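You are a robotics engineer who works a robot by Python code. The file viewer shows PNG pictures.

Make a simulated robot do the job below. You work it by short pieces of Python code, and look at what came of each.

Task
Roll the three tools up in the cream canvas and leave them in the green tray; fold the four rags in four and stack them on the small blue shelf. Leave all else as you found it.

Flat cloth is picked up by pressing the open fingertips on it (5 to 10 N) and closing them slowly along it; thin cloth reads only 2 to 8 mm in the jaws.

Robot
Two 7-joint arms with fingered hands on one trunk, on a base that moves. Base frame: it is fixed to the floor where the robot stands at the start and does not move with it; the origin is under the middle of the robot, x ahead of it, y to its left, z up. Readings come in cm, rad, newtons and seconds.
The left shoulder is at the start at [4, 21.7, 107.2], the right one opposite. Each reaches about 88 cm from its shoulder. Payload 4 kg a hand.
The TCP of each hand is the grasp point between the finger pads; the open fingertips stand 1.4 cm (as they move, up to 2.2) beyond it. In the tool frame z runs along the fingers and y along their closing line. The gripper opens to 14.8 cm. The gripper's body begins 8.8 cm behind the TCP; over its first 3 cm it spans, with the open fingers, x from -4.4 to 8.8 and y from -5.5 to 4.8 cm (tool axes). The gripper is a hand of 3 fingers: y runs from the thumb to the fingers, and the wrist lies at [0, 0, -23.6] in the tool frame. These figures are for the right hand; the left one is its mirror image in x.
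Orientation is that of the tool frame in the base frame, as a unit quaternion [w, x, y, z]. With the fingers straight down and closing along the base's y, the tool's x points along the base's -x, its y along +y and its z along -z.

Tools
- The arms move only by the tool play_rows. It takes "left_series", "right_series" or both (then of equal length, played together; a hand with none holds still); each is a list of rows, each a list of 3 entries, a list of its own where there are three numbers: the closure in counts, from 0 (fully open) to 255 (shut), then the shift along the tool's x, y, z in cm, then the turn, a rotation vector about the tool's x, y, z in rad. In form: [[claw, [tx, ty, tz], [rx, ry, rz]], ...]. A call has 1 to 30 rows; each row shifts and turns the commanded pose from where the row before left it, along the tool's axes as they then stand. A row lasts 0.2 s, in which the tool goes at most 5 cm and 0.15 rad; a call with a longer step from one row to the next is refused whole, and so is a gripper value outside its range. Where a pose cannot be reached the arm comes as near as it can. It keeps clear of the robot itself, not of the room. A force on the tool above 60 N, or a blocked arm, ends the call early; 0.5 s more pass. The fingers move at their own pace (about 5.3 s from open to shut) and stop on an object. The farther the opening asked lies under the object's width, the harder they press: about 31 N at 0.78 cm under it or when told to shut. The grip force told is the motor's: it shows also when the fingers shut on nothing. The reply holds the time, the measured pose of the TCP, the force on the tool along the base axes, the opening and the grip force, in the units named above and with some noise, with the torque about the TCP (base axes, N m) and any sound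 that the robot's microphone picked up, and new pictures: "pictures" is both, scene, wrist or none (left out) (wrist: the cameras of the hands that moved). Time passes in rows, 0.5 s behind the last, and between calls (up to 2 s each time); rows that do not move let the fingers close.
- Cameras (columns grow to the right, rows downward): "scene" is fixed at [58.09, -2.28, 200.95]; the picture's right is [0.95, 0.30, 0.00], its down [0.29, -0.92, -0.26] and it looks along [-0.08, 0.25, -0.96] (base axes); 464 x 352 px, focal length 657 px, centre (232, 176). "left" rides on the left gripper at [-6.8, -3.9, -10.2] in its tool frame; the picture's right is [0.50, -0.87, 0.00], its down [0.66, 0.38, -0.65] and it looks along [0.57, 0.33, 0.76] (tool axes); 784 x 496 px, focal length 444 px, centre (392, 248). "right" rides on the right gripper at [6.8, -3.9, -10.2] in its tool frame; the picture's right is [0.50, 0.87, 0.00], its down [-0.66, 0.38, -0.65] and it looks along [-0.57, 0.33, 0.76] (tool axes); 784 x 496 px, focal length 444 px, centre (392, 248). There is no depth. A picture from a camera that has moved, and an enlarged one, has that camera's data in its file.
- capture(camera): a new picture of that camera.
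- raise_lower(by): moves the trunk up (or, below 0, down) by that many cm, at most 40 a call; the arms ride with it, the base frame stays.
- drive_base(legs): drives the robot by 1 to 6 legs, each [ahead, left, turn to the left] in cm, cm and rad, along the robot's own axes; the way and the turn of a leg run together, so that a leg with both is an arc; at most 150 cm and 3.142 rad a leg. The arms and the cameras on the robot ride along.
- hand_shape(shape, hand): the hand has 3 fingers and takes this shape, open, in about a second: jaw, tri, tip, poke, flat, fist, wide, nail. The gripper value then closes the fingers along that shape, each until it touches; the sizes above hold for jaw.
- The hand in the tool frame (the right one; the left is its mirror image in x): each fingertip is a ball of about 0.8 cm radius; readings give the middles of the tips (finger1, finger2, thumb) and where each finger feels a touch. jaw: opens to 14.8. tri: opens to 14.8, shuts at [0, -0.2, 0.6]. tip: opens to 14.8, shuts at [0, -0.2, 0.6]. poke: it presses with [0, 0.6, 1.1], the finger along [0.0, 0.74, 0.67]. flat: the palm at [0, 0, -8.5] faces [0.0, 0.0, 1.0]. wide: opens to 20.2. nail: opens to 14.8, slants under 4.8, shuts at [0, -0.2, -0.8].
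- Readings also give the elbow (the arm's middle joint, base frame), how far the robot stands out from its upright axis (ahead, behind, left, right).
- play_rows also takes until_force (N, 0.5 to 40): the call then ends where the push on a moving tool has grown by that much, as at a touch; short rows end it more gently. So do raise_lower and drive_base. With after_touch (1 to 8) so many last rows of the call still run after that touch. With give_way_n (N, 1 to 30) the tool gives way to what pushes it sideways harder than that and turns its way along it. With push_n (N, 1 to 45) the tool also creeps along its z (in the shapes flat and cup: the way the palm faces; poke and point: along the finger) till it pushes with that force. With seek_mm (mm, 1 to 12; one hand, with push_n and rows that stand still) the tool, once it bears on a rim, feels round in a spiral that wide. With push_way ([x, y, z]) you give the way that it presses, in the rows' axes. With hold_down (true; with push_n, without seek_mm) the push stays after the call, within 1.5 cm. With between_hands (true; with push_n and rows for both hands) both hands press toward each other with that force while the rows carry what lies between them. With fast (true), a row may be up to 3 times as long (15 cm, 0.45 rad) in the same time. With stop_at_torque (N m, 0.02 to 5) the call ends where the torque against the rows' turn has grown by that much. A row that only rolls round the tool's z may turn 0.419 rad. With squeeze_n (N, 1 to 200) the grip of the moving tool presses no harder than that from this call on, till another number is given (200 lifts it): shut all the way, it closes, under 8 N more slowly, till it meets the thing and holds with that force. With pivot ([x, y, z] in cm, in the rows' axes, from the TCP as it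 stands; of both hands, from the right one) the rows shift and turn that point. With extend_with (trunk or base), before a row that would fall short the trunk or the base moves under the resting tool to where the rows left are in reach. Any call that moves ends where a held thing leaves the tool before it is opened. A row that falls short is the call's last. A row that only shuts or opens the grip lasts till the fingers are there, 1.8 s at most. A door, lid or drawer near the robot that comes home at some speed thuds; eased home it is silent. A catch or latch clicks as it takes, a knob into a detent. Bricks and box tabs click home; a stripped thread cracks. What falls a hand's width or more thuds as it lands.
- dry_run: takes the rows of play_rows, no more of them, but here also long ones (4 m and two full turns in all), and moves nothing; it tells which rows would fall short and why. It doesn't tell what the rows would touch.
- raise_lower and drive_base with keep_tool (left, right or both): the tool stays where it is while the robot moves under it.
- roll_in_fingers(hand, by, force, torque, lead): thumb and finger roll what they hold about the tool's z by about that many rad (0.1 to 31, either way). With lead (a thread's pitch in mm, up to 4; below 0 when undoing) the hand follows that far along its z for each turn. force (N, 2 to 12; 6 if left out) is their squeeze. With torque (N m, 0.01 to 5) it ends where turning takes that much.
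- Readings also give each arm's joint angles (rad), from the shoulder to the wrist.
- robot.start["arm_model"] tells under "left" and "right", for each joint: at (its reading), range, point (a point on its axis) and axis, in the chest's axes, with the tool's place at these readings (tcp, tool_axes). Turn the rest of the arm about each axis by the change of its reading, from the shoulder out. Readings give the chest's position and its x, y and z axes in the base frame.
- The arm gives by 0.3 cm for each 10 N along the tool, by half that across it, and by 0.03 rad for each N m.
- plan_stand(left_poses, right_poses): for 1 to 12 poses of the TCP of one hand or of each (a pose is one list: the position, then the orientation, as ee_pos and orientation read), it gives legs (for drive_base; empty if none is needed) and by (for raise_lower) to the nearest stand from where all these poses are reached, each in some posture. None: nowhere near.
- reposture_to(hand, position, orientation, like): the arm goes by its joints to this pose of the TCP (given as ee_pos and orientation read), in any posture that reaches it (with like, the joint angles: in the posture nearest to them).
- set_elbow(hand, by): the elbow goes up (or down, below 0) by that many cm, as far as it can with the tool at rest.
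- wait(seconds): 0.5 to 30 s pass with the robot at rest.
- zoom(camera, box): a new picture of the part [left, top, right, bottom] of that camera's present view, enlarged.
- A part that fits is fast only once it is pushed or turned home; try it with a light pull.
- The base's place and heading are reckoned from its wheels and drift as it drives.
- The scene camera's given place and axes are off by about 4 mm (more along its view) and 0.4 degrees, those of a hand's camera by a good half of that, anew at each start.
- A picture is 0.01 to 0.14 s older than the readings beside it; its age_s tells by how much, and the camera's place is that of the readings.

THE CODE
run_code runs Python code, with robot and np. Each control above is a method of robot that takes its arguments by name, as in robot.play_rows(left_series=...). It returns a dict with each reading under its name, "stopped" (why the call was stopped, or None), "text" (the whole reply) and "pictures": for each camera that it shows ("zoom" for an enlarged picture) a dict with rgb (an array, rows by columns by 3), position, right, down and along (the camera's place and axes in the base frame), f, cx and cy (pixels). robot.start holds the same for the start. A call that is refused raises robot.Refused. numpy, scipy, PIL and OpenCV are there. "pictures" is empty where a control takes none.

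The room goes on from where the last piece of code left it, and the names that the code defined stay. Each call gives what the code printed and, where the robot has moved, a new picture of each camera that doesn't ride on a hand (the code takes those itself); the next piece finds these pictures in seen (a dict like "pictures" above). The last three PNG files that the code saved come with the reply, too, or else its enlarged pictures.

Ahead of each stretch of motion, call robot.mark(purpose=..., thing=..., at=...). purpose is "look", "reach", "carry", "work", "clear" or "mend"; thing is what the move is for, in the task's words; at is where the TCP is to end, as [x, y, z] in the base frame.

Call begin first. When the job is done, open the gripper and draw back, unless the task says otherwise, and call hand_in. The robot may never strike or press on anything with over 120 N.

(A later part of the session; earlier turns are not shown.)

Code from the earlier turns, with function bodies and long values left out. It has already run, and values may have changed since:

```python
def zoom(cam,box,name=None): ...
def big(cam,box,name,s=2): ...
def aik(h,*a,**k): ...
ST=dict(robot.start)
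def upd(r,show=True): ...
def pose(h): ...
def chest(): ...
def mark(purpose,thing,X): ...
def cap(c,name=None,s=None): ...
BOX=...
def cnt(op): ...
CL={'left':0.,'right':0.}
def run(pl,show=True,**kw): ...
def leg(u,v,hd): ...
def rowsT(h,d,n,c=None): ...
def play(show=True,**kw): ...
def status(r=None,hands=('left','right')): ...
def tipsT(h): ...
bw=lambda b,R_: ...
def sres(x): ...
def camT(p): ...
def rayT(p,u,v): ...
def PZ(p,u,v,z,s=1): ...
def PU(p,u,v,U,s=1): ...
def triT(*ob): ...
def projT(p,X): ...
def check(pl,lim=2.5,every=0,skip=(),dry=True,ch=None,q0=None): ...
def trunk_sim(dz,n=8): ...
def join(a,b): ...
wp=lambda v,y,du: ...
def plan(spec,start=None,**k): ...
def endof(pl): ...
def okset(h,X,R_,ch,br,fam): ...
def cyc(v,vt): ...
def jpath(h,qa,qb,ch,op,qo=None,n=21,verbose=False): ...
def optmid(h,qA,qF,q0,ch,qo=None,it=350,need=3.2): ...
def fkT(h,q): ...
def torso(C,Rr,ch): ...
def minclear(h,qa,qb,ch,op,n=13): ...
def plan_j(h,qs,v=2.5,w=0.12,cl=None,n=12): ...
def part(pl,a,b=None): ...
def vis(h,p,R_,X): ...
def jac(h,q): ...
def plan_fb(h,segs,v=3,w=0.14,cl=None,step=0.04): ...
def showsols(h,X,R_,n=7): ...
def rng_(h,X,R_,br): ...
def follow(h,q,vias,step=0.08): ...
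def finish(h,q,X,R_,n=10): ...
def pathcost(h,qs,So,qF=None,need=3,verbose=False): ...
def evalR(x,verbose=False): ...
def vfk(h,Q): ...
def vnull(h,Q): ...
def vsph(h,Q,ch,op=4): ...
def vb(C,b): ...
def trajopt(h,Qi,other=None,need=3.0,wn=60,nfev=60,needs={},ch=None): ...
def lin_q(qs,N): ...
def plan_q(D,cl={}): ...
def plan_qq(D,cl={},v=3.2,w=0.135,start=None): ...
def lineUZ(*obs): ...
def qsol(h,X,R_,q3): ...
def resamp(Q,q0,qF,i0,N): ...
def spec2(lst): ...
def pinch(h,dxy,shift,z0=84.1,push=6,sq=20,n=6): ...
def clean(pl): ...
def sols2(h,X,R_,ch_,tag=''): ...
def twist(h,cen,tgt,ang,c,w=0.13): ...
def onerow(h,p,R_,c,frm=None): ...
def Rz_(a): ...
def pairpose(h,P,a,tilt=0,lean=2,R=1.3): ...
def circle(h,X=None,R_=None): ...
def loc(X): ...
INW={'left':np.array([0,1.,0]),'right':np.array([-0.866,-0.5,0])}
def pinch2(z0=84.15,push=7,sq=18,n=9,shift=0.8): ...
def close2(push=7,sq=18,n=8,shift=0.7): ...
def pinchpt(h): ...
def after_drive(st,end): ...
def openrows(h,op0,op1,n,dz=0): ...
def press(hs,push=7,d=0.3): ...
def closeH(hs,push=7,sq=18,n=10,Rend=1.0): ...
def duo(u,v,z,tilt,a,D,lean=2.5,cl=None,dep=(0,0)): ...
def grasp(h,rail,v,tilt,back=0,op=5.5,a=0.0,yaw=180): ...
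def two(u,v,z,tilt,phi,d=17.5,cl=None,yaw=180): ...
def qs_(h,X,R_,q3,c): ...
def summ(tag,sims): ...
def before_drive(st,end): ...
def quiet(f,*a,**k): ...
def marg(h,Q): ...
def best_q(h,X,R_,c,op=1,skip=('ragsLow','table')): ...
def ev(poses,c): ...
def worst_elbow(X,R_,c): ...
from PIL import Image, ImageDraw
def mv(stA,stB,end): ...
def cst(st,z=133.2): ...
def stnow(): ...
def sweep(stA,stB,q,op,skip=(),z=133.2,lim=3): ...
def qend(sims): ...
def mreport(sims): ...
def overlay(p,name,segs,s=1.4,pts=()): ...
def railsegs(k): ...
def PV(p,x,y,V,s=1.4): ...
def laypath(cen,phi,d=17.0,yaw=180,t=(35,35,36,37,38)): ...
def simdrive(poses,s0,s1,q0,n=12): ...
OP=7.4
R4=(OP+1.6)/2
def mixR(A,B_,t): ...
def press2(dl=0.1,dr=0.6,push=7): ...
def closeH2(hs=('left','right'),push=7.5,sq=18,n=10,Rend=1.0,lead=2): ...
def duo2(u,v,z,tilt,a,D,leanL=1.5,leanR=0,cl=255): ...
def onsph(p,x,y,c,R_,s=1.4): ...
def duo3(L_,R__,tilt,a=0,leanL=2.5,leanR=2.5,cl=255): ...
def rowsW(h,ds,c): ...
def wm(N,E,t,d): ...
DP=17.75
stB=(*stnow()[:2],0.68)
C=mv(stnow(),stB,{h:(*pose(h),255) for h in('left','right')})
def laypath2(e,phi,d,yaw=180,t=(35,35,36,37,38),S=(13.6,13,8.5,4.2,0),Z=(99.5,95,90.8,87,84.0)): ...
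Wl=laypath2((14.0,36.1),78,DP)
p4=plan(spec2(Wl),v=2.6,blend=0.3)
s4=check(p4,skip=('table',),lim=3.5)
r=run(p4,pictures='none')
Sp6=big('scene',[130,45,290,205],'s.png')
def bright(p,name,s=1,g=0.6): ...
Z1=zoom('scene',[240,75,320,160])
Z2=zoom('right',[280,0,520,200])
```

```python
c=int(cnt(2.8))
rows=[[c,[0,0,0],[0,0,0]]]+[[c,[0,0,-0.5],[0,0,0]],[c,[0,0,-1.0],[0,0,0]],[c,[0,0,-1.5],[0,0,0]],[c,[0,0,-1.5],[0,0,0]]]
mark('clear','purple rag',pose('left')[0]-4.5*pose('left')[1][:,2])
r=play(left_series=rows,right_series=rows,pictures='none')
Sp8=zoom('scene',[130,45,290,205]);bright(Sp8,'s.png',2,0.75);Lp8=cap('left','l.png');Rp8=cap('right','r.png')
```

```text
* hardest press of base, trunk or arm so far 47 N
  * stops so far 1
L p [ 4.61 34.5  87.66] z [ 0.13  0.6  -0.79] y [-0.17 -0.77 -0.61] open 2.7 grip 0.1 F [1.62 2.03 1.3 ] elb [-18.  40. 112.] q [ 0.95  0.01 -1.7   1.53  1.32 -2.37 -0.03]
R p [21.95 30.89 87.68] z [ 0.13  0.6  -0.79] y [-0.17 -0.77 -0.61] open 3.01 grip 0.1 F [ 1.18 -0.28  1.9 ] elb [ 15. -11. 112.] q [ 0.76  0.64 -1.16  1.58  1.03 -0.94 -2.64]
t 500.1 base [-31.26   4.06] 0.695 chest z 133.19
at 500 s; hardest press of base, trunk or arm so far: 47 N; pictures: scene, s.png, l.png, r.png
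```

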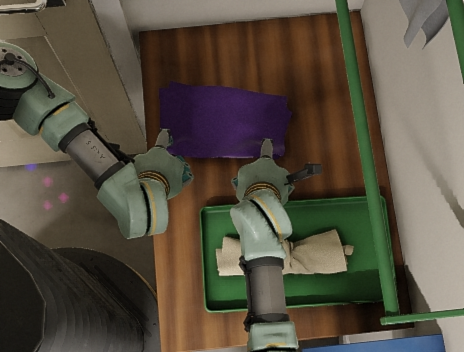

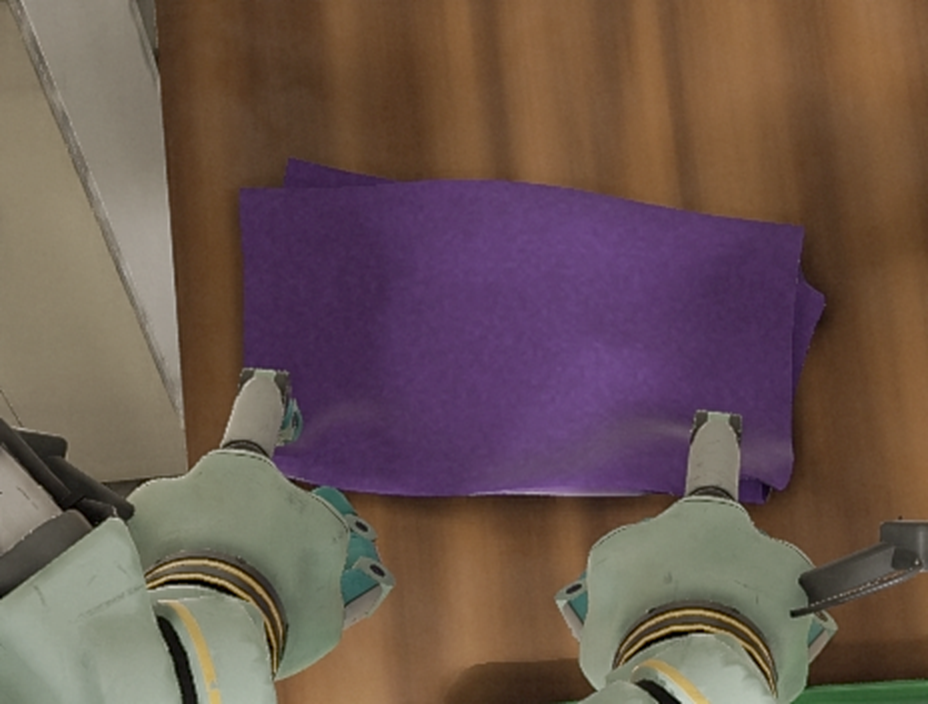

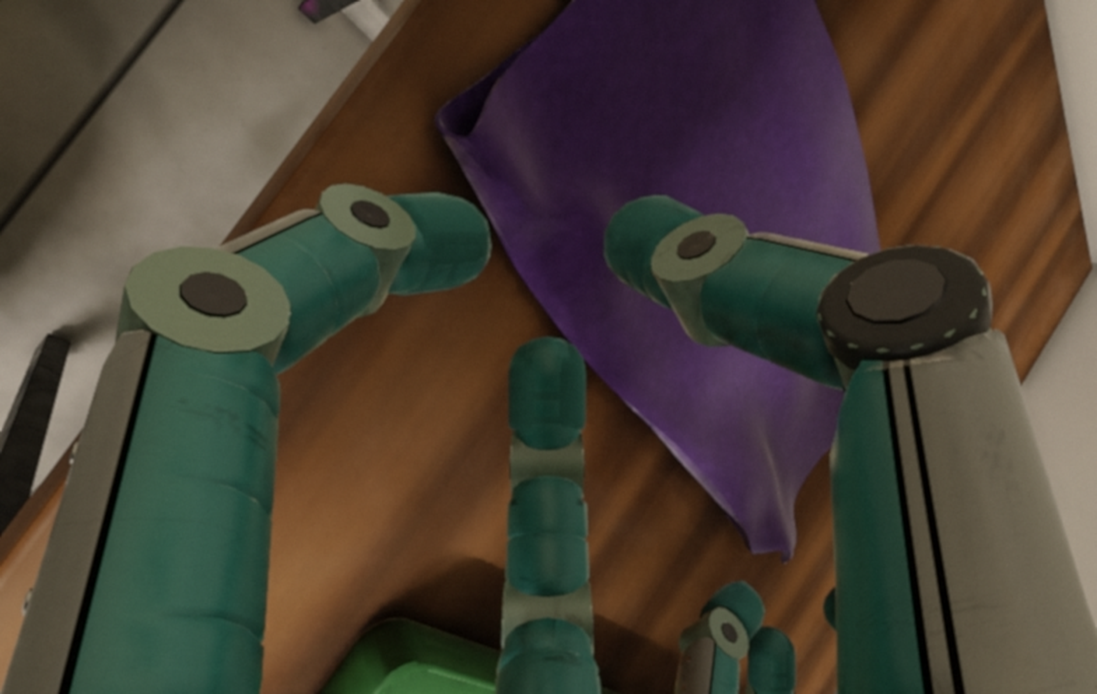

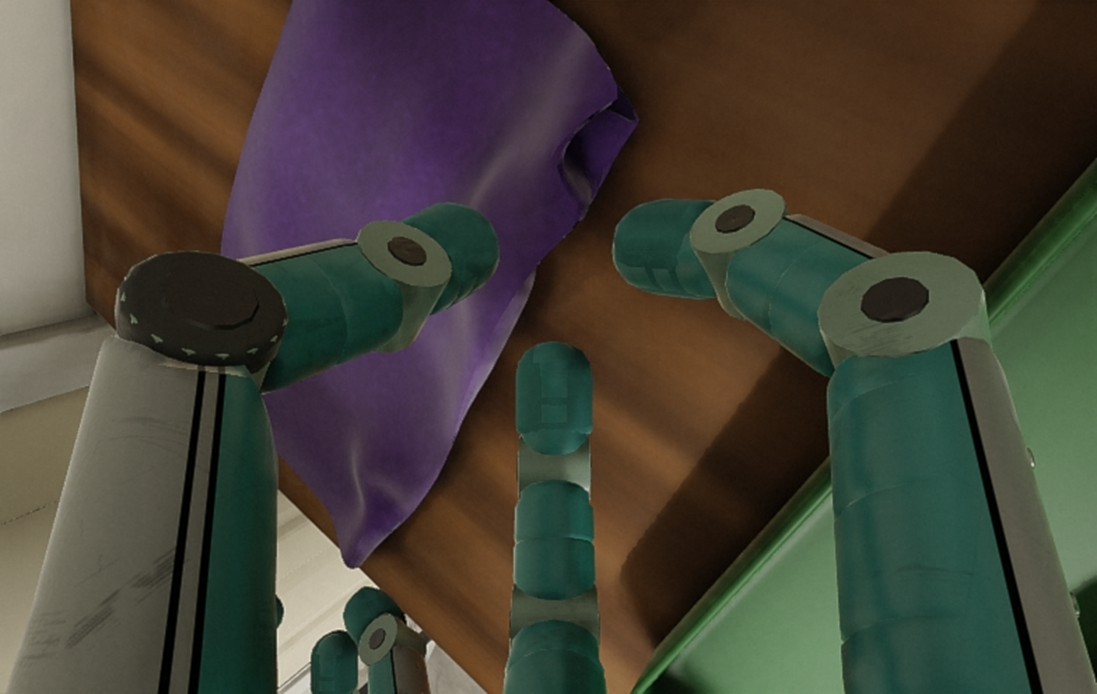

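```python
cs={n:PZ(Sp8,x,y,z,2) for n,(x,y,z) in dict(topL=(240,188,82.3),botL=(289,158,82.2),topR=(803,227,82.4),botR=(825,297,82.4),foldR=(790,485,83.5),foldM=(520,496,82.7),hemM=(540,183,82.4)).items()};print({n:v.round(1) for n,v in cs.items()})
print('foldL',triT((Lp8,440,112,1.4),(Rp8,352,567,1.4)),'foldR',triT((Lp8,788,560,1.4),(Rp8,617,92,1.4)),PZ(Rp8,637,122,82.6,1.4).round(1),'foldM',PZ(Rp8,465,420,82.8,1.4).round(1),PZ(Lp8,635,412,82.8,1.4).round(1),'hem',PZ(Rp8,235,170,82.3,1.4).round(1),PZ(Lp8,860,140,82.3,1.4).round(1))
aP=-9.0;e=np.array([-np.sin(np.radians(aP)),np.cos(np.radians(aP)),0])
PL0=np.array([16.1,46.7,83.55]);PR0=PL0-10.3*e
H={'left':(*pairpose('left',[14.6,44,89.5],aP,8,1.5,R4),cnt(OP)),'right':(*pairpose('right',[14,33,89.5],aP,2,0,R4),cnt(OP))}
Wm={'left':(np.array([8.2,41,91]),mixR(pose('left')[1],H['left'][1],.5),cnt(OP)),'right':(np.array([19.8,30,91]),mixR(pose('right')[1],H['right'][1],.45),cnt(OP))}
p6=plan(spec2([Wm,H]));s6=check(p6,dry=True,skip=('table',));mreport(s6)
F={'left':(*pairpose('left',PL0,aP,0,1.5,R4),cnt(OP)),'right':(*pairpose('right',PR0,aP,0,0,R4),cnt(OP))}
for stC in((-31.1,6.5,0.40),(-31.1,7.5,0.38)):
    o=simdrive(H,stnow(),stC,qend(s6));print(worst_elbow(*H['left'][:2],cst(stC)))
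    p7=plan(spec2([F]),start=H);s7=check(p7,dry=False,ch=cst(stC),q0=qend(o),skip=('table',),lim=5);mreport(s7)
```

```text
{'topL': array([ 3.4, 50. , 82.3]), 'botL': array([ 5.7, 51.3, 82.2]), 'topR': array([27.9, 45.6, 82.4]), 'botR': array([28.5, 42.2, 82.4]), 'foldR': array([25.8, 33.5, 83.5]), 'foldM': array([14.3, 34.5, 82.7]), 'hemM': array([16.6, 48.9, 82.4])}
foldL (array([ 1.82, 37.35, 82.84]), [0.09, 0.09]) foldR (array([25.78, 33.27, 83.95]), [0.17, 0.17]) [25.1 32.9 82.6] foldM [13.5 34.4 82.8] [13.4 34.6 82.8] hem [16.  49.  82.3] [16.1 48.9 82.3]
left 10 rows; end q [ 1.11  0.05 -1.21  0.76  1.54 -1.58 -1.31] elb [-15.55  43.71 118.12] maxerr 0.01 close: {}
right 10 rows; end q [ 0.98  0.3  -1.23  1.43  1.61 -1.99 -1.14] elb [ 14.37   3.01 114.04] maxerr 0.01 close: {}
dry: ['every row is in reach']
arm-arm (3.6, 'wrist', 'wrist', 7)
    left min margin 0.41 joint 2 row 0
    right min margin 0.35 joint 7 row 0
left drive end q [ 1.    0.51 -1.2   1.3   1.58 -1.63 -0.92] elb [-15.  53. 116.] err 0.0 [{}, {}, {'handle': ('elbow', 3.0)}]
right drive end q [ 1.   -0.01 -1.28  1.19  1.55 -1.96 -1.36] elb [  9.   3. 114.] err 0.02 [{}, {}, {}]
    left min margin 0.45 joint 2 row 0
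    right min margin 0.39 joint 2 row 11
{'wallL': ('elbow', -0.5, -1.8), 'handle': ('elbow', -0.5, -0.8)}
left 3 rows; end q [ 1.02  0.29 -1.2   0.75  1.57 -1.58 -1.25] elb [-10.1   47.42 115.78] maxerr 0.02 close: {'wallL': ('elbow', 1.4, 0), 'handle': ('elbow', 2.3, 0)}
right 3 rows; end q [ 0.97 -0.2  -1.25  0.73  1.37 -1.68 -1.71] elb [  4.52   8.88 114.24] maxerr 0.01 close: {}
arm-arm (4.0, 'wrist', 'wrist', 3)
    left min margin 0.7 joint 2 row 3
    right min margin 0.2 joint 2 row 3
left drive end q [ 0.99  0.53 -1.2   1.35  1.57 -1.64 -0.88] elb [-15.  55. 116.] err 0.0 [{}, {}, {'wallL': ('elbow', 2.7), 'handle': ('elbow', 2.6)}]
right drive end q [ 1.   -0.01 -1.28  1.22  1.55 -1.97 -1.36] elb [  9.   3. 114.] err 0.02 [{}, {}, {}]
    left min margin 0.45 joint 2 row 0
    right min margin 0.4 joint 2 row 11
{'wallL': ('elbow', -1.6, -1.8), 'handle': ('elbow', -1.4, -0.8)}
left 3 rows; end q [ 1.01  0.33 -1.2   0.83  1.57 -1.6  -1.18] elb [-10.27  48.99 115.47] maxerr 0.01 close: {'wallL': ('elbow', 0.2, 0), 'handle': ('elbow', 1.9, 1)}
right 3 rows; end q [ 0.96 -0.19 -1.26  0.77  1.38 -1.7  -1.69] elb [  4.63   8.76 113.89] maxerr 0.01 close: {}
arm-arm (4.0, 'wrist', 'wrist', 3)
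    left min margin 0.73 joint 2 row 3
    right min margin 0.21 joint 2 row 3
at 500 s; hardest press of base, trunk or arm so far: 47 N; pictures: scene
```

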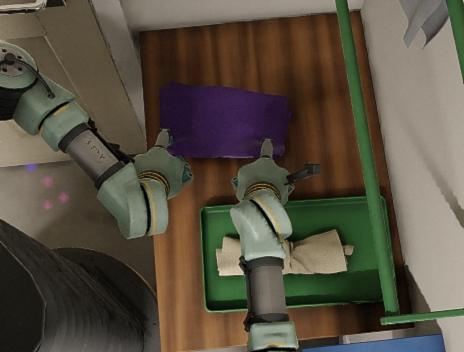

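```python
PL0=np.array([16.0,46.55,83.05]);PR0=PL0-10.1*e
for bv in(5.5,6.5,7.5):
    for hd in(0.40,0.44,0.48):
        c=cst((-30.8,bv,hd));o=[]
        for h,P,ln,R_ in(('left',PL0,1.5,R4),('right',PR0,0,1.0)):
            Q,El=aik(h,*pairpose(h,P,aP,0,ln,R_),c);g=(Q[:,5]<0)&(Q[:,1]<1.5)&(Q[:,0]<2.6) if len(Q) else []
            if len(Q) and g.any():
                Q=Q[g];i=np.abs(Q[:,2]+1.22).argmin();o.append((h,Q[i,3].round(2),Q[i,1].round(2)))
            else: o.append(None)
        Hl=pairpose('left',[15.4,45.3,88.5],aP,6,1.5,R4)
        print(bv,hd,o,worst_elbow(*Hl,c))
print(qs_('left',*Hl,-1.2,chest()))
```

```text
5.5 0.4 [('left', np.float64(0.73), np.float64(0.3)), None] {'wallL': ('elbow', 1.4, -1.8), 'handle': ('elbow', 1.0, -0.8)}
5.5 0.44 [('left', np.float64(0.63), np.float64(0.22)), ('right', np.float64(0.51), np.float64(-0.28))] {'wallL': ('elbow', 2.2, -1.8), 'handle': ('elbow', 1.8, -0.9)}
5.5 0.48 [('left', np.float64(0.49), np.float64(0.13)), ('right', np.float64(0.64), np.float64(-0.2))] {'wallL': ('elbow', 3.1, -1.8), 'handle': ('elbow', 2.6, -0.9)}
6.5 0.4 [('left', np.float64(0.77), np.float64(0.31)), ('right', np.float64(0.51), np.float64(-0.3))] {'wallL': ('elbow', 0.5, -1.8), 'handle': ('elbow', 0.3, -0.8)}
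6.5 0.44 [('left', np.float64(0.67), np.float64(0.23)), ('right', np.float64(0.64), np.float64(-0.22))] {'wallL': ('elbow', 1.4, -1.8), 'handle': ('elbow', 1.1, -0.9)}
6.5 0.48 [('left', np.float64(0.56), np.float64(0.14)), ('right', np.float64(0.73), np.float64(-0.15))] {'wallL': ('elbow', 2.3, -1.8), 'handle': ('elbow', 1.9, -0.9)}
7.5 0.4 [('left', np.float64(0.81), np.float64(0.31)), ('right', np.float64(0.64), np.float64(-0.24))] {'wallL': ('elbow', -0.3, -1.8), 'handle': ('elbow', -0.4, -0.8)}
7.5 0.44 [('left', np.float64(0.72), np.float64(0.23)), ('right', np.float64(0.73), np.float64(-0.17))] {'wallL': ('elbow', 0.5, -1.8), 'handle': ('elbow', 0.4, -0.9)}
7.5 0.48 [('left', np.float64(0.61), np.float64(0.15)), ('right', np.float64(0.82), np.float64(-0.11))] {'wallL': ('elbow', 1.4, -1.8), 'handle': ('elbow', 1.2, -0.9)}
[ 1.17 -0.08 -1.2   0.4   1.55 -1.5  -1.53]
at 500 s; hardest press of base, trunk or arm so far: 47 N; pictures: none, as the robot has not moved
```

```python
stC=(-30.9,6.8,0.47)
H={'left':(*pairpose('left',[15.0,44.7,89],aP,7,1.5,R4),cnt(OP)),'right':(*pairpose('right',[14,34,89],aP,2,0,R4),cnt(OP))}
Wm={'left':(np.array([8.4,41.3,90.8]),mixR(pose('left')[1],H['left'][1],.5),cnt(OP)),'right':(np.array([19.8,30.3,90.8]),mixR(pose('right')[1],H['right'][1],.45),cnt(OP))}
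p6=plan(spec2([Wm,H]));s6=check(p6,dry=True,skip=('table',));o=simdrive(H,stnow(),stC,qend(s6))
mark('reach','purple rag',H['left'][0])
r=run(p6,pictures='none')
if not r['stopped']:
    r=robot.drive_base(legs=[leg(*stC)],keep_tool='both');upd(r)
Lp9=cap('left','l.png');Rp9=cap('right','r.png');Sp9=zoom('scene',[130,45,290,205]);bright(Sp9,'s.png',2,0.75)
```

```text
left 10 rows; end q [ 1.13 -0.   -1.2   0.62  1.54 -1.55 -1.4 ] elb [-14.18  42.37 118.79] maxerr 0.02 close: {}
right 10 rows; end q [ 0.97  0.27 -1.22  1.38  1.59 -1.98 -1.17] elb [ 13.74   3.99 113.81] maxerr 0.01 close: {}
dry: ['every row is in reach']
arm-arm (3.2, 'wrist', 'wrist', 7)
left drive end q [ 1.03  0.39 -1.21  1.16  1.58 -1.64 -1.01] elb [-15.  52. 116.] err 0.02 [{}, {}, {}]
right drive end q [ 0.98  0.06 -1.26  1.24  1.55 -1.97 -1.31] elb [ 10.   4. 114.] err 0.01 [{}, {}, {}]
    left min margin 0.39 joint 2 row 0
    right min margin 0.46 joint 2 row 11
  * hardest press of base, trunk or arm so far 47 N
  * stops so far 1
L p [15.22 46.97 89.63] z [ 0.11 -0.04 -0.99] y [-0.15 -0.99  0.02] open 7.25 grip 0.0 F [ 0.53 -0.55  0.9 ] elb [-15.  43. 118.] q [ 1.12  0.02 -1.2   0.71  1.53 -1.59 -1.32]
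R p [13.55 31.81 89.64] z [ 0.03 -0.   -1.  ] y [-0.93 -0.36 -0.03] open 7.38 grip 0.1 F [ 0.05 -0.13  0.1 ] elb [ 14.   4. 114.] q [ 0.99  0.29 -1.26  1.42  1.61 -1.96 -1.14]
t 503.6 base [-31.26   4.06] 0.695 chest z 133.19
  * hardest press of base, trunk or arm so far 47 N
  * stops so far 1
L p [15.1  46.96 89.64] z [ 0.12 -0.04 -0.99] y [-0.16 -0.99  0.02] open 7.25 grip 0.1 F [ 1.82 -1.1   1.1 ] elb [-16.  52. 116.] q [ 1.02  0.41 -1.19  1.23  1.56 -1.68 -0.96]
R p [13.56 31.84 89.65] z [ 0.04 -0.01 -1.  ] y [-0.93 -0.36 -0.03] open 7.38 grip 0.2 F [-0.39 -0.16  0.9 ] elb [ 10.   4. 114.] q [ 1.    0.07 -1.28  1.29  1.57 -1.97 -1.27]
t 506.3 base [-30.64   6.97] 0.468 chest z 133.21
at 506 s; hardest press of base, trunk or arm so far: 47 N; pictures: scene, l.png, r.png, s.png
```

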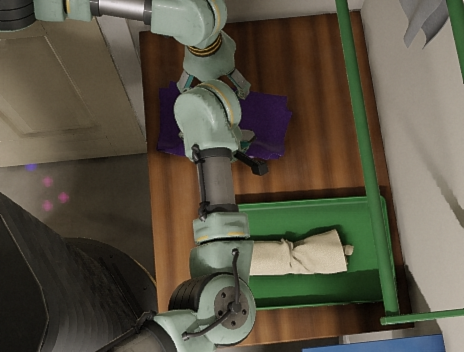

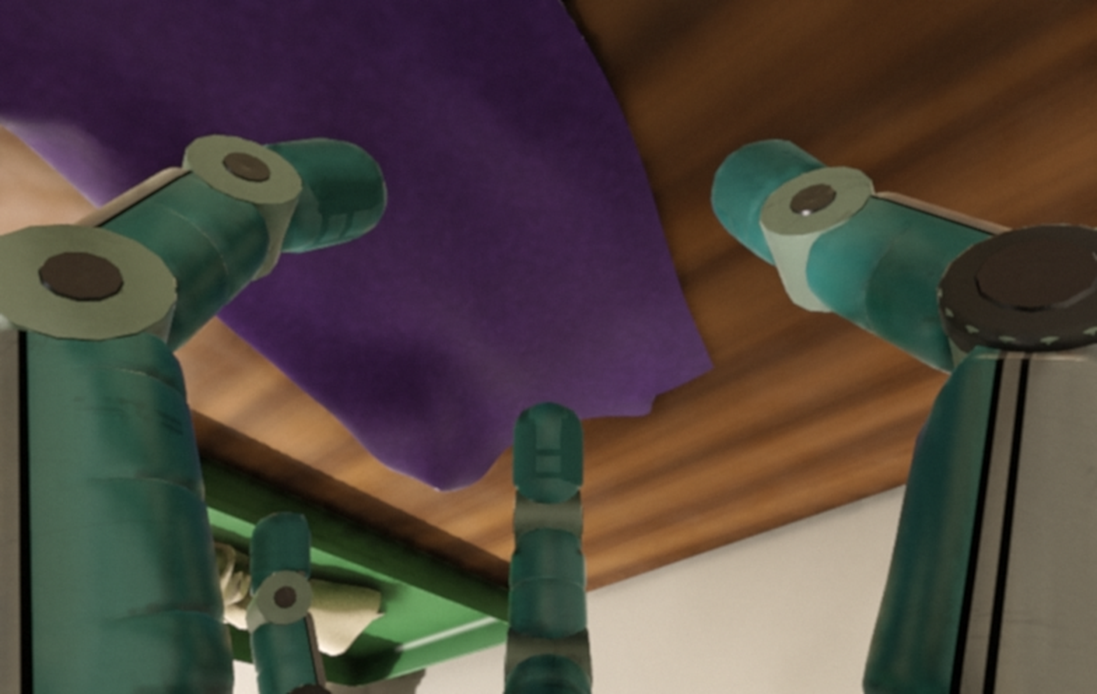

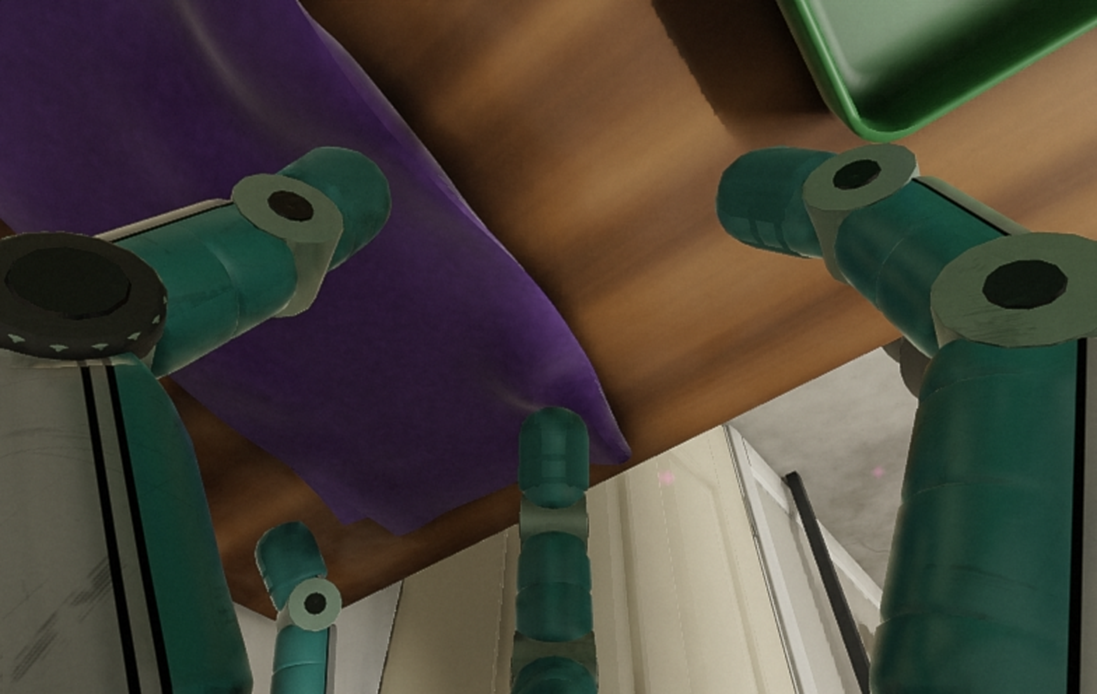

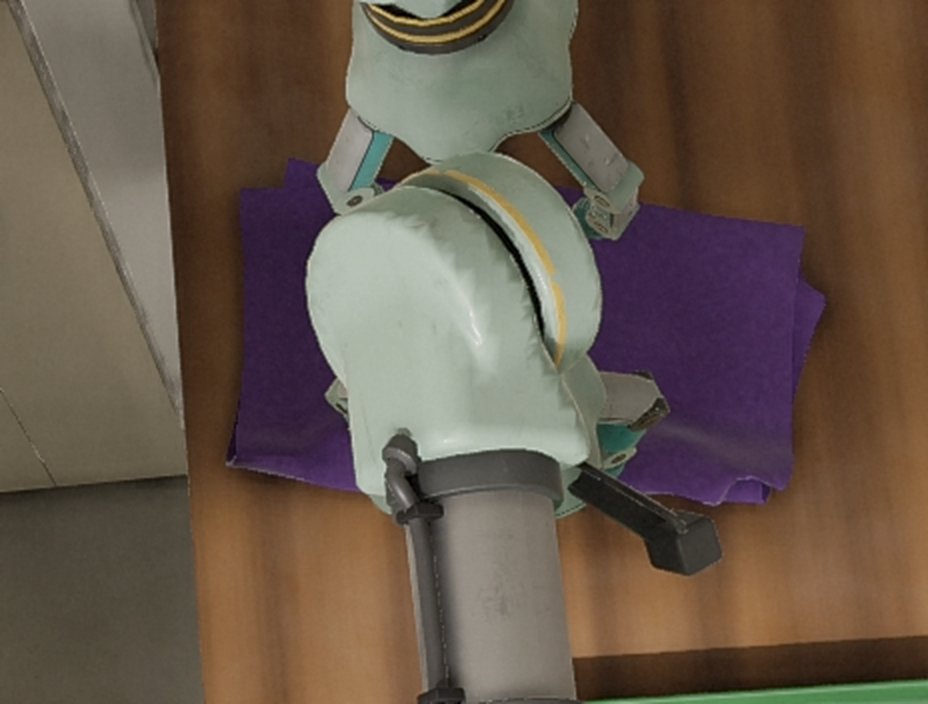

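```python
print('topR',PZ(Lp9,712,370,82.4,1.4).round(2),'topL',PZ(Rp9,400,534,82.3,1.4).round(2),'botL',PZ(Rp9,347,525,82.2,1.4).round(2),'foldL',PZ(Rp9,628,460,82.8,1.4).round(2),'hem',[PZ(Lp9,x,y,82.4,1.4).round(1) for x,y in((563,0),(628,120),(665,230))],'fold',[PZ(Rp9,x,y,82.8,1.4).round(1) for x,y in((300,0),(440,165),(540,290))])
aP=-11.5;e=np.array([-np.sin(np.radians(aP)),np.cos(np.radians(aP)),0])
PL0=np.array([16.25,46.65,83.55]);PR0=np.array([14.2,36.85,83.6]);OPR=8.0;RR=(OPR+1.6)/2
def pp(dz): return {'left':(*pairpose('left',PL0+[0,0,dz],aP,0,1.3,R4),cnt(OP)),'right':(*pairpose('right',PR0+[0,0,dz],aP,0,0,RR),cnt(OPR))}
p7=plan(spec2([pp(1.8),pp(0)]),v=1.6);s7=check(p7,dry=True,skip=('table',));mreport(s7)
```

```text
topR [27.82 45.86 82.4 ] topL [ 3.68 49.5  82.3 ] botL [ 5.7  51.12 82.2 ] foldL [ 1.82 37.28 82.8 ] hem [array([12.7, 49.8, 82.4]), array([16.3, 49.3, 82.4]), array([20.3, 48.1, 82.4])] fold [array([21. , 33.8, 82.8]), array([15.8, 34.2, 82.8]), array([10.7, 34.7, 82.8])]
left 5 rows; end q [ 1.05  0.16 -1.18  0.6   1.53 -1.57 -1.37] elb [ -9.47  45.34 116.24] maxerr 0.01 close: {'handle': ('elbow', 2.2, 0)}
right 5 rows; end q [ 0.95 -0.07 -1.26  0.93  1.41 -1.75 -1.52] elb [  7.03   7.85 112.92] maxerr 0.02 close: {}
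dry: ['every row is in reach']
arm-arm (3.8, 'wrist', 'wrist', 4)
    left min margin 0.56 joint 2 row 5
    right min margin 0.33 joint 2 row 5
at 506 s; hardest press of base, trunk or arm so far: 47 N; pictures: scene
```

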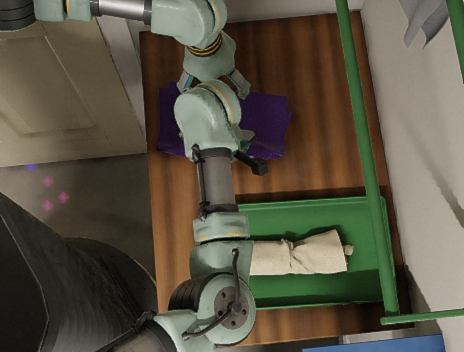

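```python
mark('reach','purple rag',pp(0)['left'][0]);r=run(p7,pictures='none')
def press2(dl=0.5,dr=0.6,push=7,n=4):
    S_={h+'_series':[[int(round(CL[h])),[0,0,d/2],[0,0,0]]]*2+[[int(round(CL[h])),[0,0,0],[0,0,0]]]*n for h,d in(('left',dl),('right',dr))}
    r=play(push_n=push,show=False,pictures='none',**S_);status(r);return r
r=press2()
print(tipsT('left'),tipsT('right'))
Lp11=cap('left','l.png');Rp11=cap('right','r.png')
```

```text
* hardest press of base, trunk or arm so far 47 N
  * stops so far 1
L p [16.83 48.81 84.07] z [-0.01 -0.02 -1.  ] y [-0.19 -0.98  0.02] open 7.25 grip 0.1 F [0.35 0.07 0.8 ] elb [-10.  46. 116.] q [ 1.05  0.18 -1.18  0.67  1.52 -1.59 -1.32]
R p [13.79 34.36 84.15] z [ 0. -0. -1.] y [-0.95 -0.32  0.  ] open 7.9 grip 0.1 F [-0.28  0.12  0.8 ] elb [  7.   7. 113.] q [ 0.95 -0.05 -1.26  0.97  1.42 -1.77 -1.49]
t 508.8 base [-30.64   6.97] 0.468 chest z 133.21
  * left_mean force [0.3, 0.92, 6.98]
  * right_mean force [0.31, -0.65, 8.37]
  * hardest press of base, trunk or arm so far 47 N
  * stops so far 1
L p [16.88 48.83 83.59] z [-0.01 -0.02 -1.  ] y [-0.2  -0.98  0.02] open 7.38 grip 0.2 F [0.35 0.83 7.  ] elb [-10.  45. 116.] q [ 1.05  0.15 -1.18  0.6   1.51 -1.57 -1.36]
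R p [13.76 34.45 83.62] z [-0.  0. -1.] y [-0.95 -0.32 -0.  ] open 7.97 grip 0.0 F [ 0.96 -0.3   8.6 ] elb [  7.   7. 113.] q [ 0.94 -0.06 -1.26  0.94  1.4  -1.74 -1.52]
t 510.9 base [-30.64   6.97] 0.468 chest z 133.22
[[12.6  47.45 83.07]
 [20.13 45.96 82.96]
 [17.8  53.27 83.01]] [[12.75 29.76 83.  ]
 [10.23 37.55 83.04]
 [18.39 35.93 83.03]]
at 511 s; hardest press of base, trunk or arm so far: 47 N; pictures: scene, l.png, r.png
```

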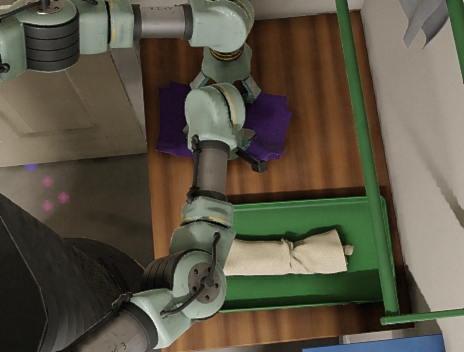

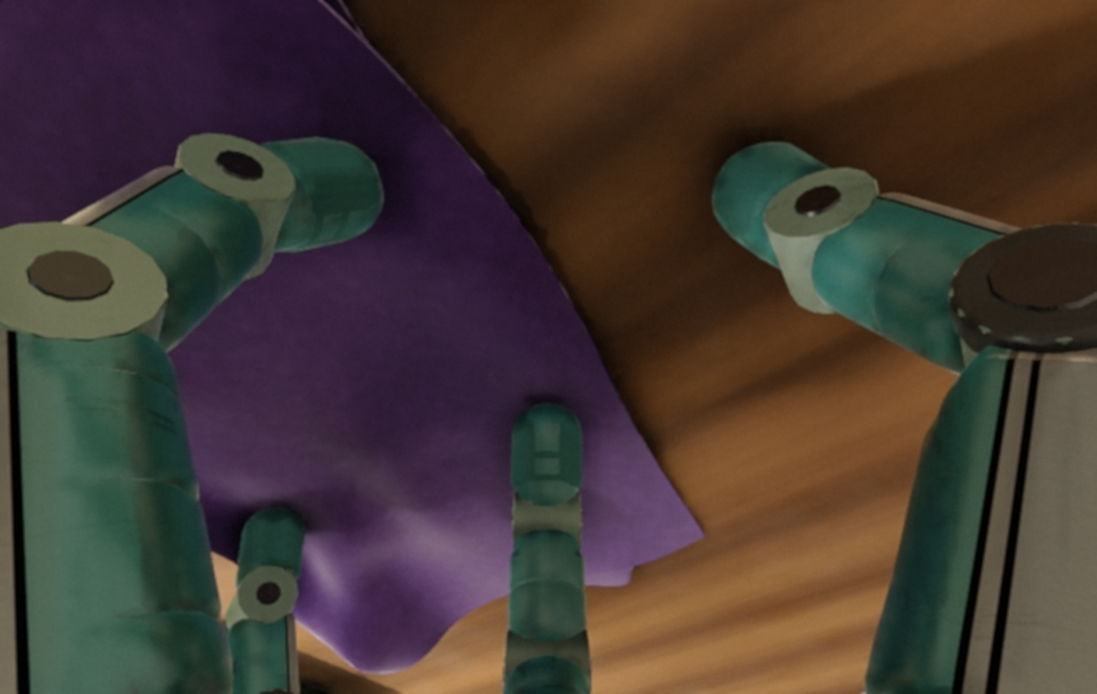

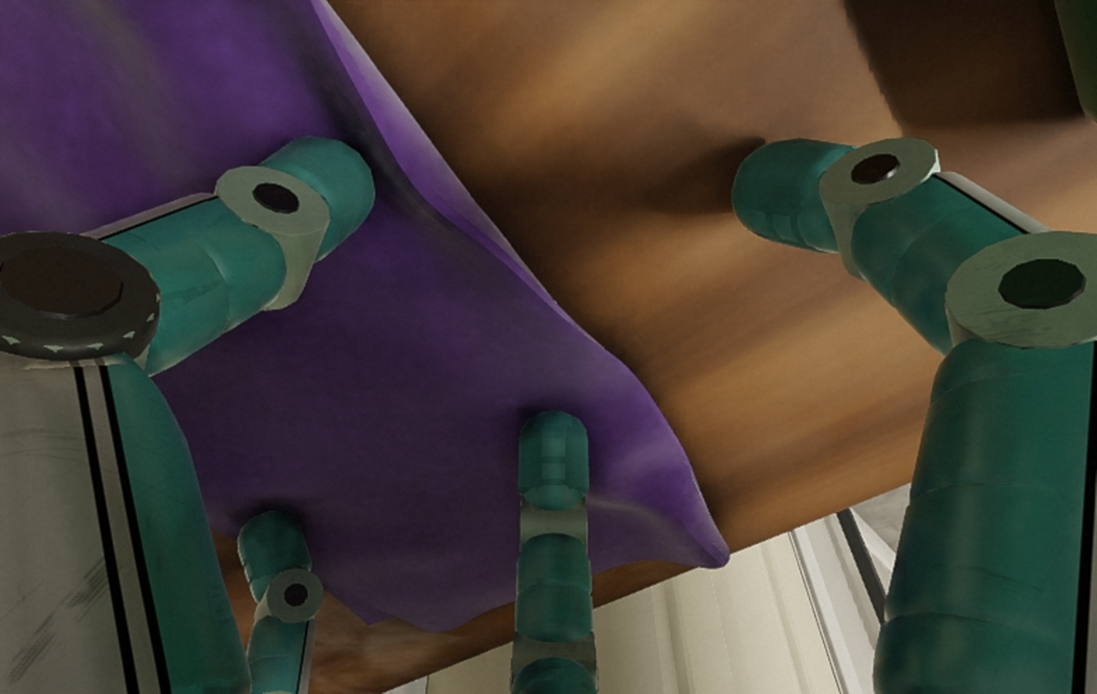

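```python
def closeH3(a,leans=(1.4,1.8),push=7.5,sq=18,n=10,Rend=1.0):
    S_={};f=np.array([np.cos(np.radians(a)),np.sin(np.radians(a)),0])
    for h,ln in(('left',-leans[0]),('right',leans[1])):
        op=ST[h+'_opening'];sh=0.5*((op+1.6)/2-Rend);rv=pose(h)[1].T@f*np.radians(ln)/5
        S_[h+'_series']=[[int(round(k)),[float(x) for x in INW[h]*sh/n],[float(x) for x in (rv if i>=n-5 else 0*rv)]] for i,k in enumerate(np.linspace(cnt(op),255,n+1)[1:])]+[[255,[0,0,0],[0,0,0]]]*2
    r=play(push_n=push,squeeze_n=sq,show=False,pictures='none',**S_);status(r);print([ST[h+'_fingertips'] for h in('left','right')]);return r
mark('work','purple rag',pinchpt('left'))
r=closeH3(aP)
print(pinchpt('left'),pinchpt('right'))
Lp12=cap('left','l.png');Rp12=cap('right','r.png');Sp12=zoom('scene',[130,45,290,205]);bright(Sp12,'s.png',2,0.75)
```

```text
* left_mean force [1.15, 0.33, 8.61]
  * right_mean force [0.29, -2.11, 7.58]
  * hardest press of base, trunk or arm so far 47 N
  * stops so far 1
L p [16.57 47.13 83.72] z [-0.01 -0.05 -1.  ] y [-0.2  -0.98  0.05] open 0.19 grip 18.2 F [ 1.03 -0.65  8.2 ] elb [-10.  45. 116.] q [ 1.03  0.17 -1.17  0.68  1.53 -1.6  -1.3 ]
R p [14.19 36.18 83.32] z [ 0.01  0.03 -1.  ] y [-0.95 -0.31 -0.02] open 1.4 grip 17.8 F [-0.64 -2.01  8.2 ] elb [  6.   9. 113.] q [ 0.95 -0.11 -1.25  0.84  1.36 -1.66 -1.58]
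t 514.0 base [-30.64   6.97] 0.468 chest z 133.22
[[[-0.96, 0.46, 0.62], [1.03, 0.51, 0.66], [-0.05, -0.99, 0.74]], [[0.48, -0.02, -0.02], [-0.27, 0.6, 0.14], [-0.05, -0.88, 0.31]]]
[16.5  46.62 83.1 ] [14.28 36.38 83.1 ]
at 514 s; hardest press of base, trunk or arm so far: 47 N; pictures: scene, l.png, r.png, s.png
```

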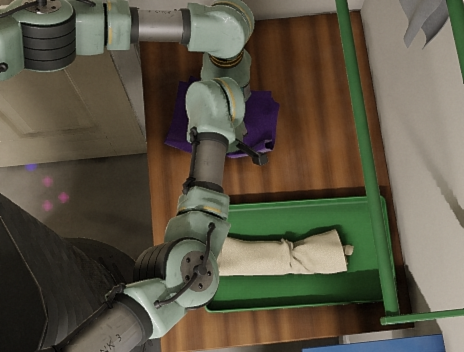

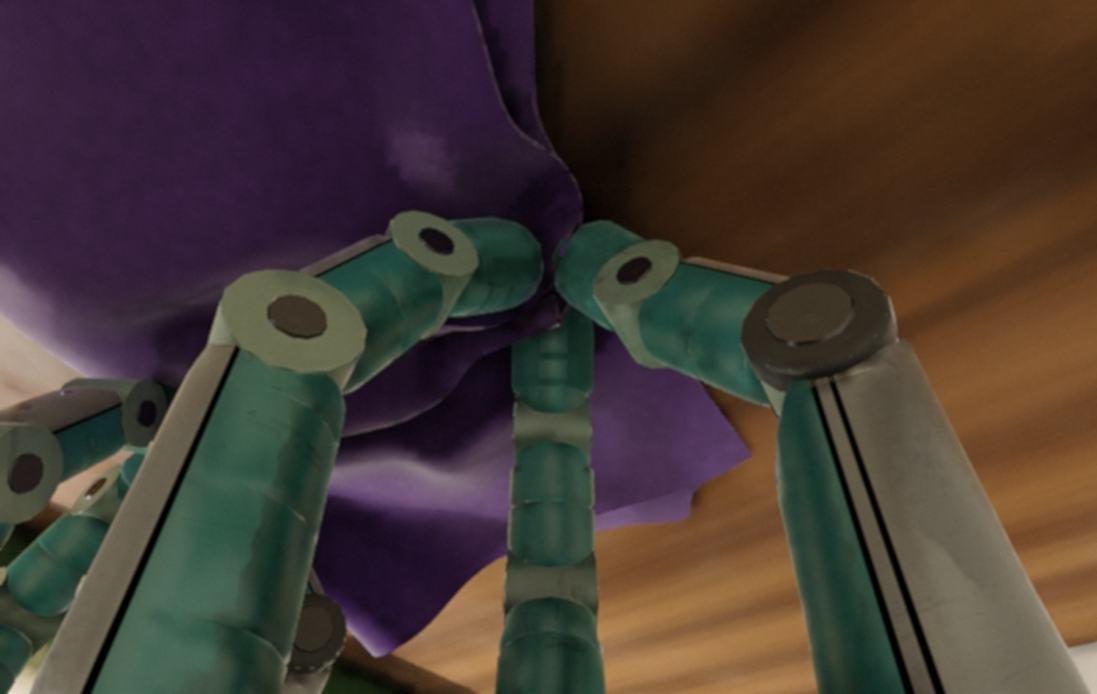

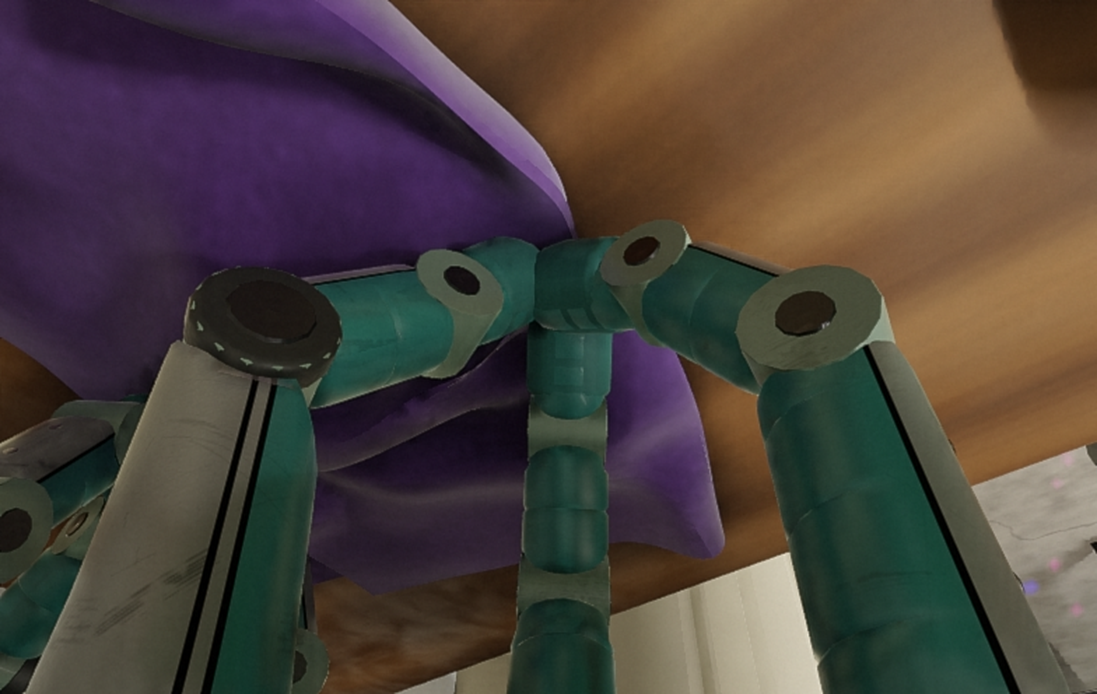

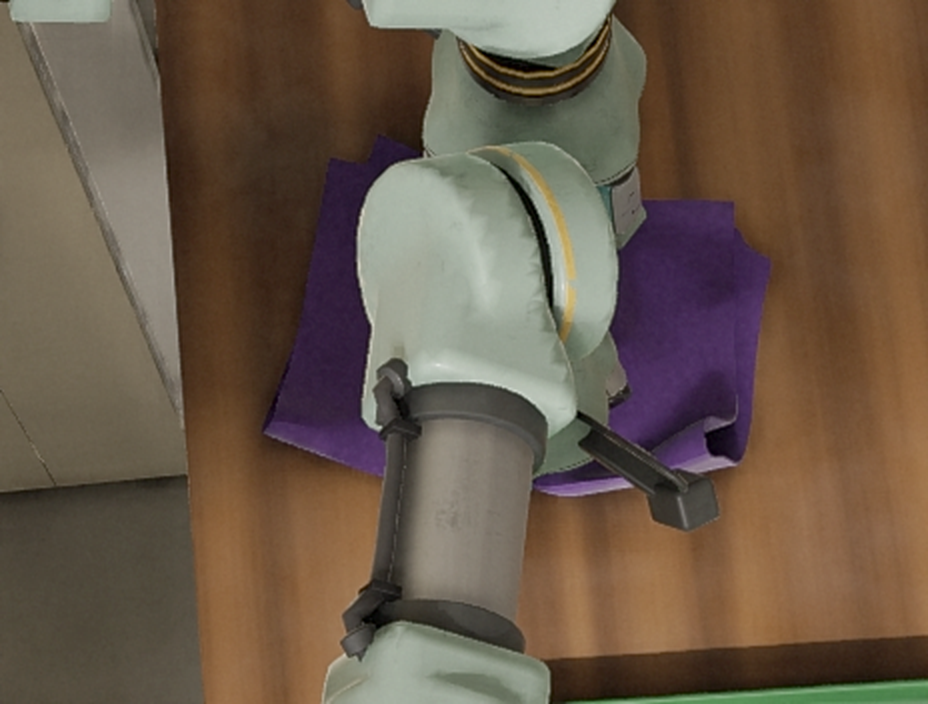

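```python
Z1=zoom('right',[200,120,480,380]);bright(Z1,'z1.png',1.3,0.55);Z2=zoom('left',[0,180,400,480]);bright(Z2,'z2.png',1.3,0.55)
```

```text
at 514 s; hardest press of base, trunk or arm so far: 47 N; pictures: z1.png, z2.png
```

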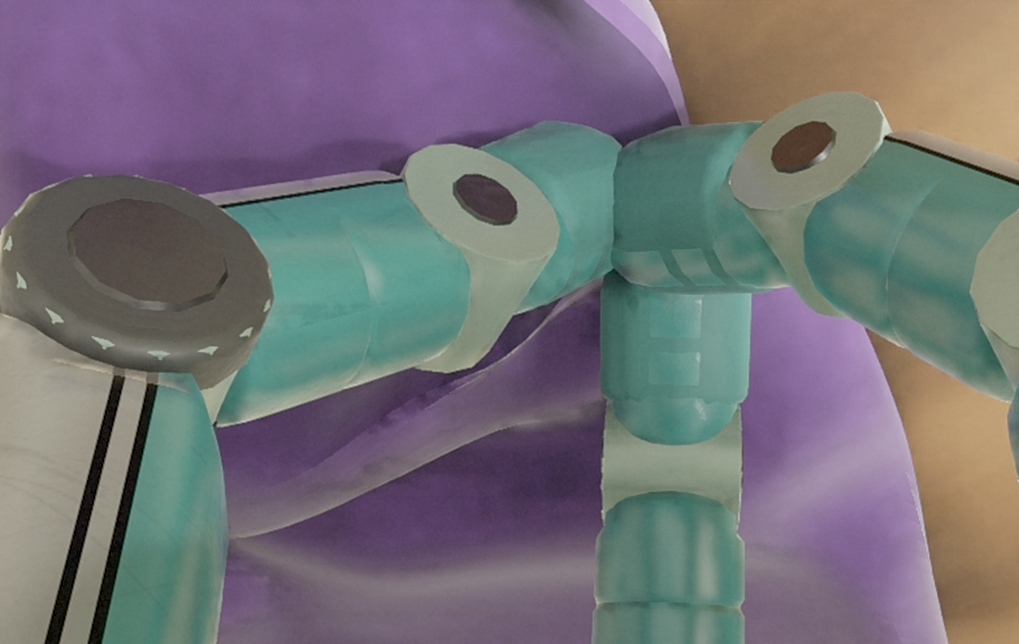

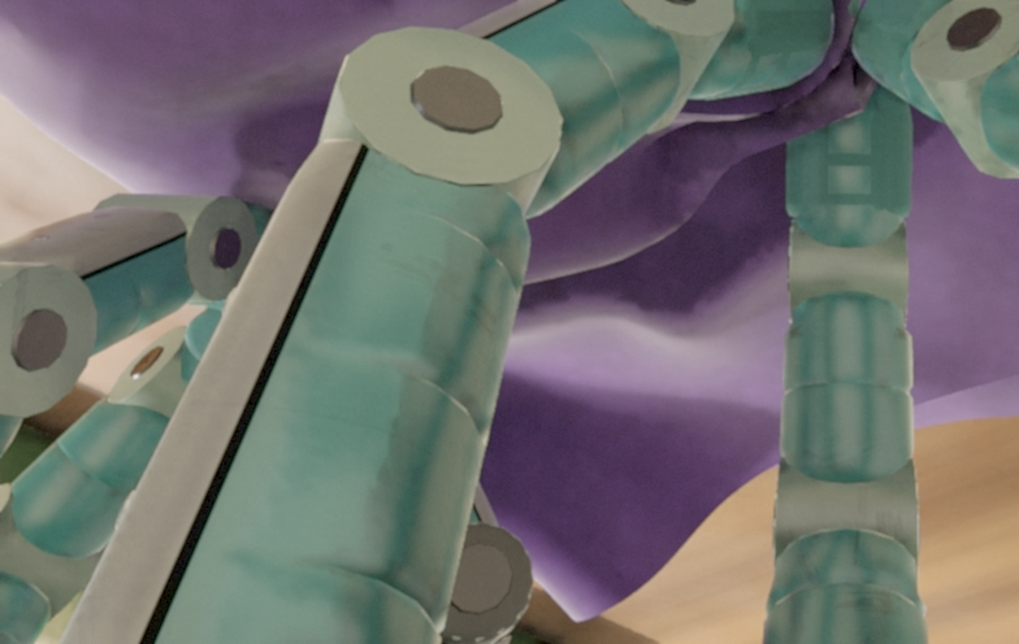

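```python
mark('carry','purple rag',pose('left')[0]+[0,0,2.5])
r=play(left_series=rowsT('left',[0,0,2.5],4),right_series=rowsT('right',[0,0,2.5],4),pictures='none');print([ST[h+'_fingertips'] for h in('left','right')])
Lp13=cap('left');Rp13=cap('right');bright(Lp13,'l.png',1.4,0.65);bright(Rp13,'r.png',1.4,0.65);Sp13=zoom('scene',[130,45,290,205]);bright(Sp13,'s.png',2,0.75)
```

```text
* hardest press of base, trunk or arm so far 47 N
  * stops so far 1
L p [16.5  47.14 85.8 ] z [-0.01 -0.05 -1.  ] y [-0.2  -0.98  0.05] open 0.19 grip 17.7 F [ 0.83 -0.35  0.7 ] elb [-11.  47. 116.] q [ 1.04  0.21 -1.17  0.81  1.57 -1.69 -1.2 ]
R p [14.15 36.18 85.35] z [ 0.01  0.03 -1.  ] y [-0.95 -0.31 -0.02] open 1.3 grip 18.3 F [-0.59  0.14  0.7 ] elb [  7.   8. 114.] q [ 0.97 -0.08 -1.24  0.94  1.41 -1.75 -1.5 ]
t 515.3 base [-30.64   6.97] 0.468 chest z 133.21
[[[-0.96, 0.46, 0.62], [1.03, 0.51, 0.66], [-0.04, -1.02, 0.55]], [[0.59, -0.09, 0.03], [-0.27, 0.6, 0.14], [-0.01, -1.02, 0.29]]]
at 516 s; hardest press of base, trunk or arm so far: 47 N; pictures: scene, l.png, r.png, s.png
```

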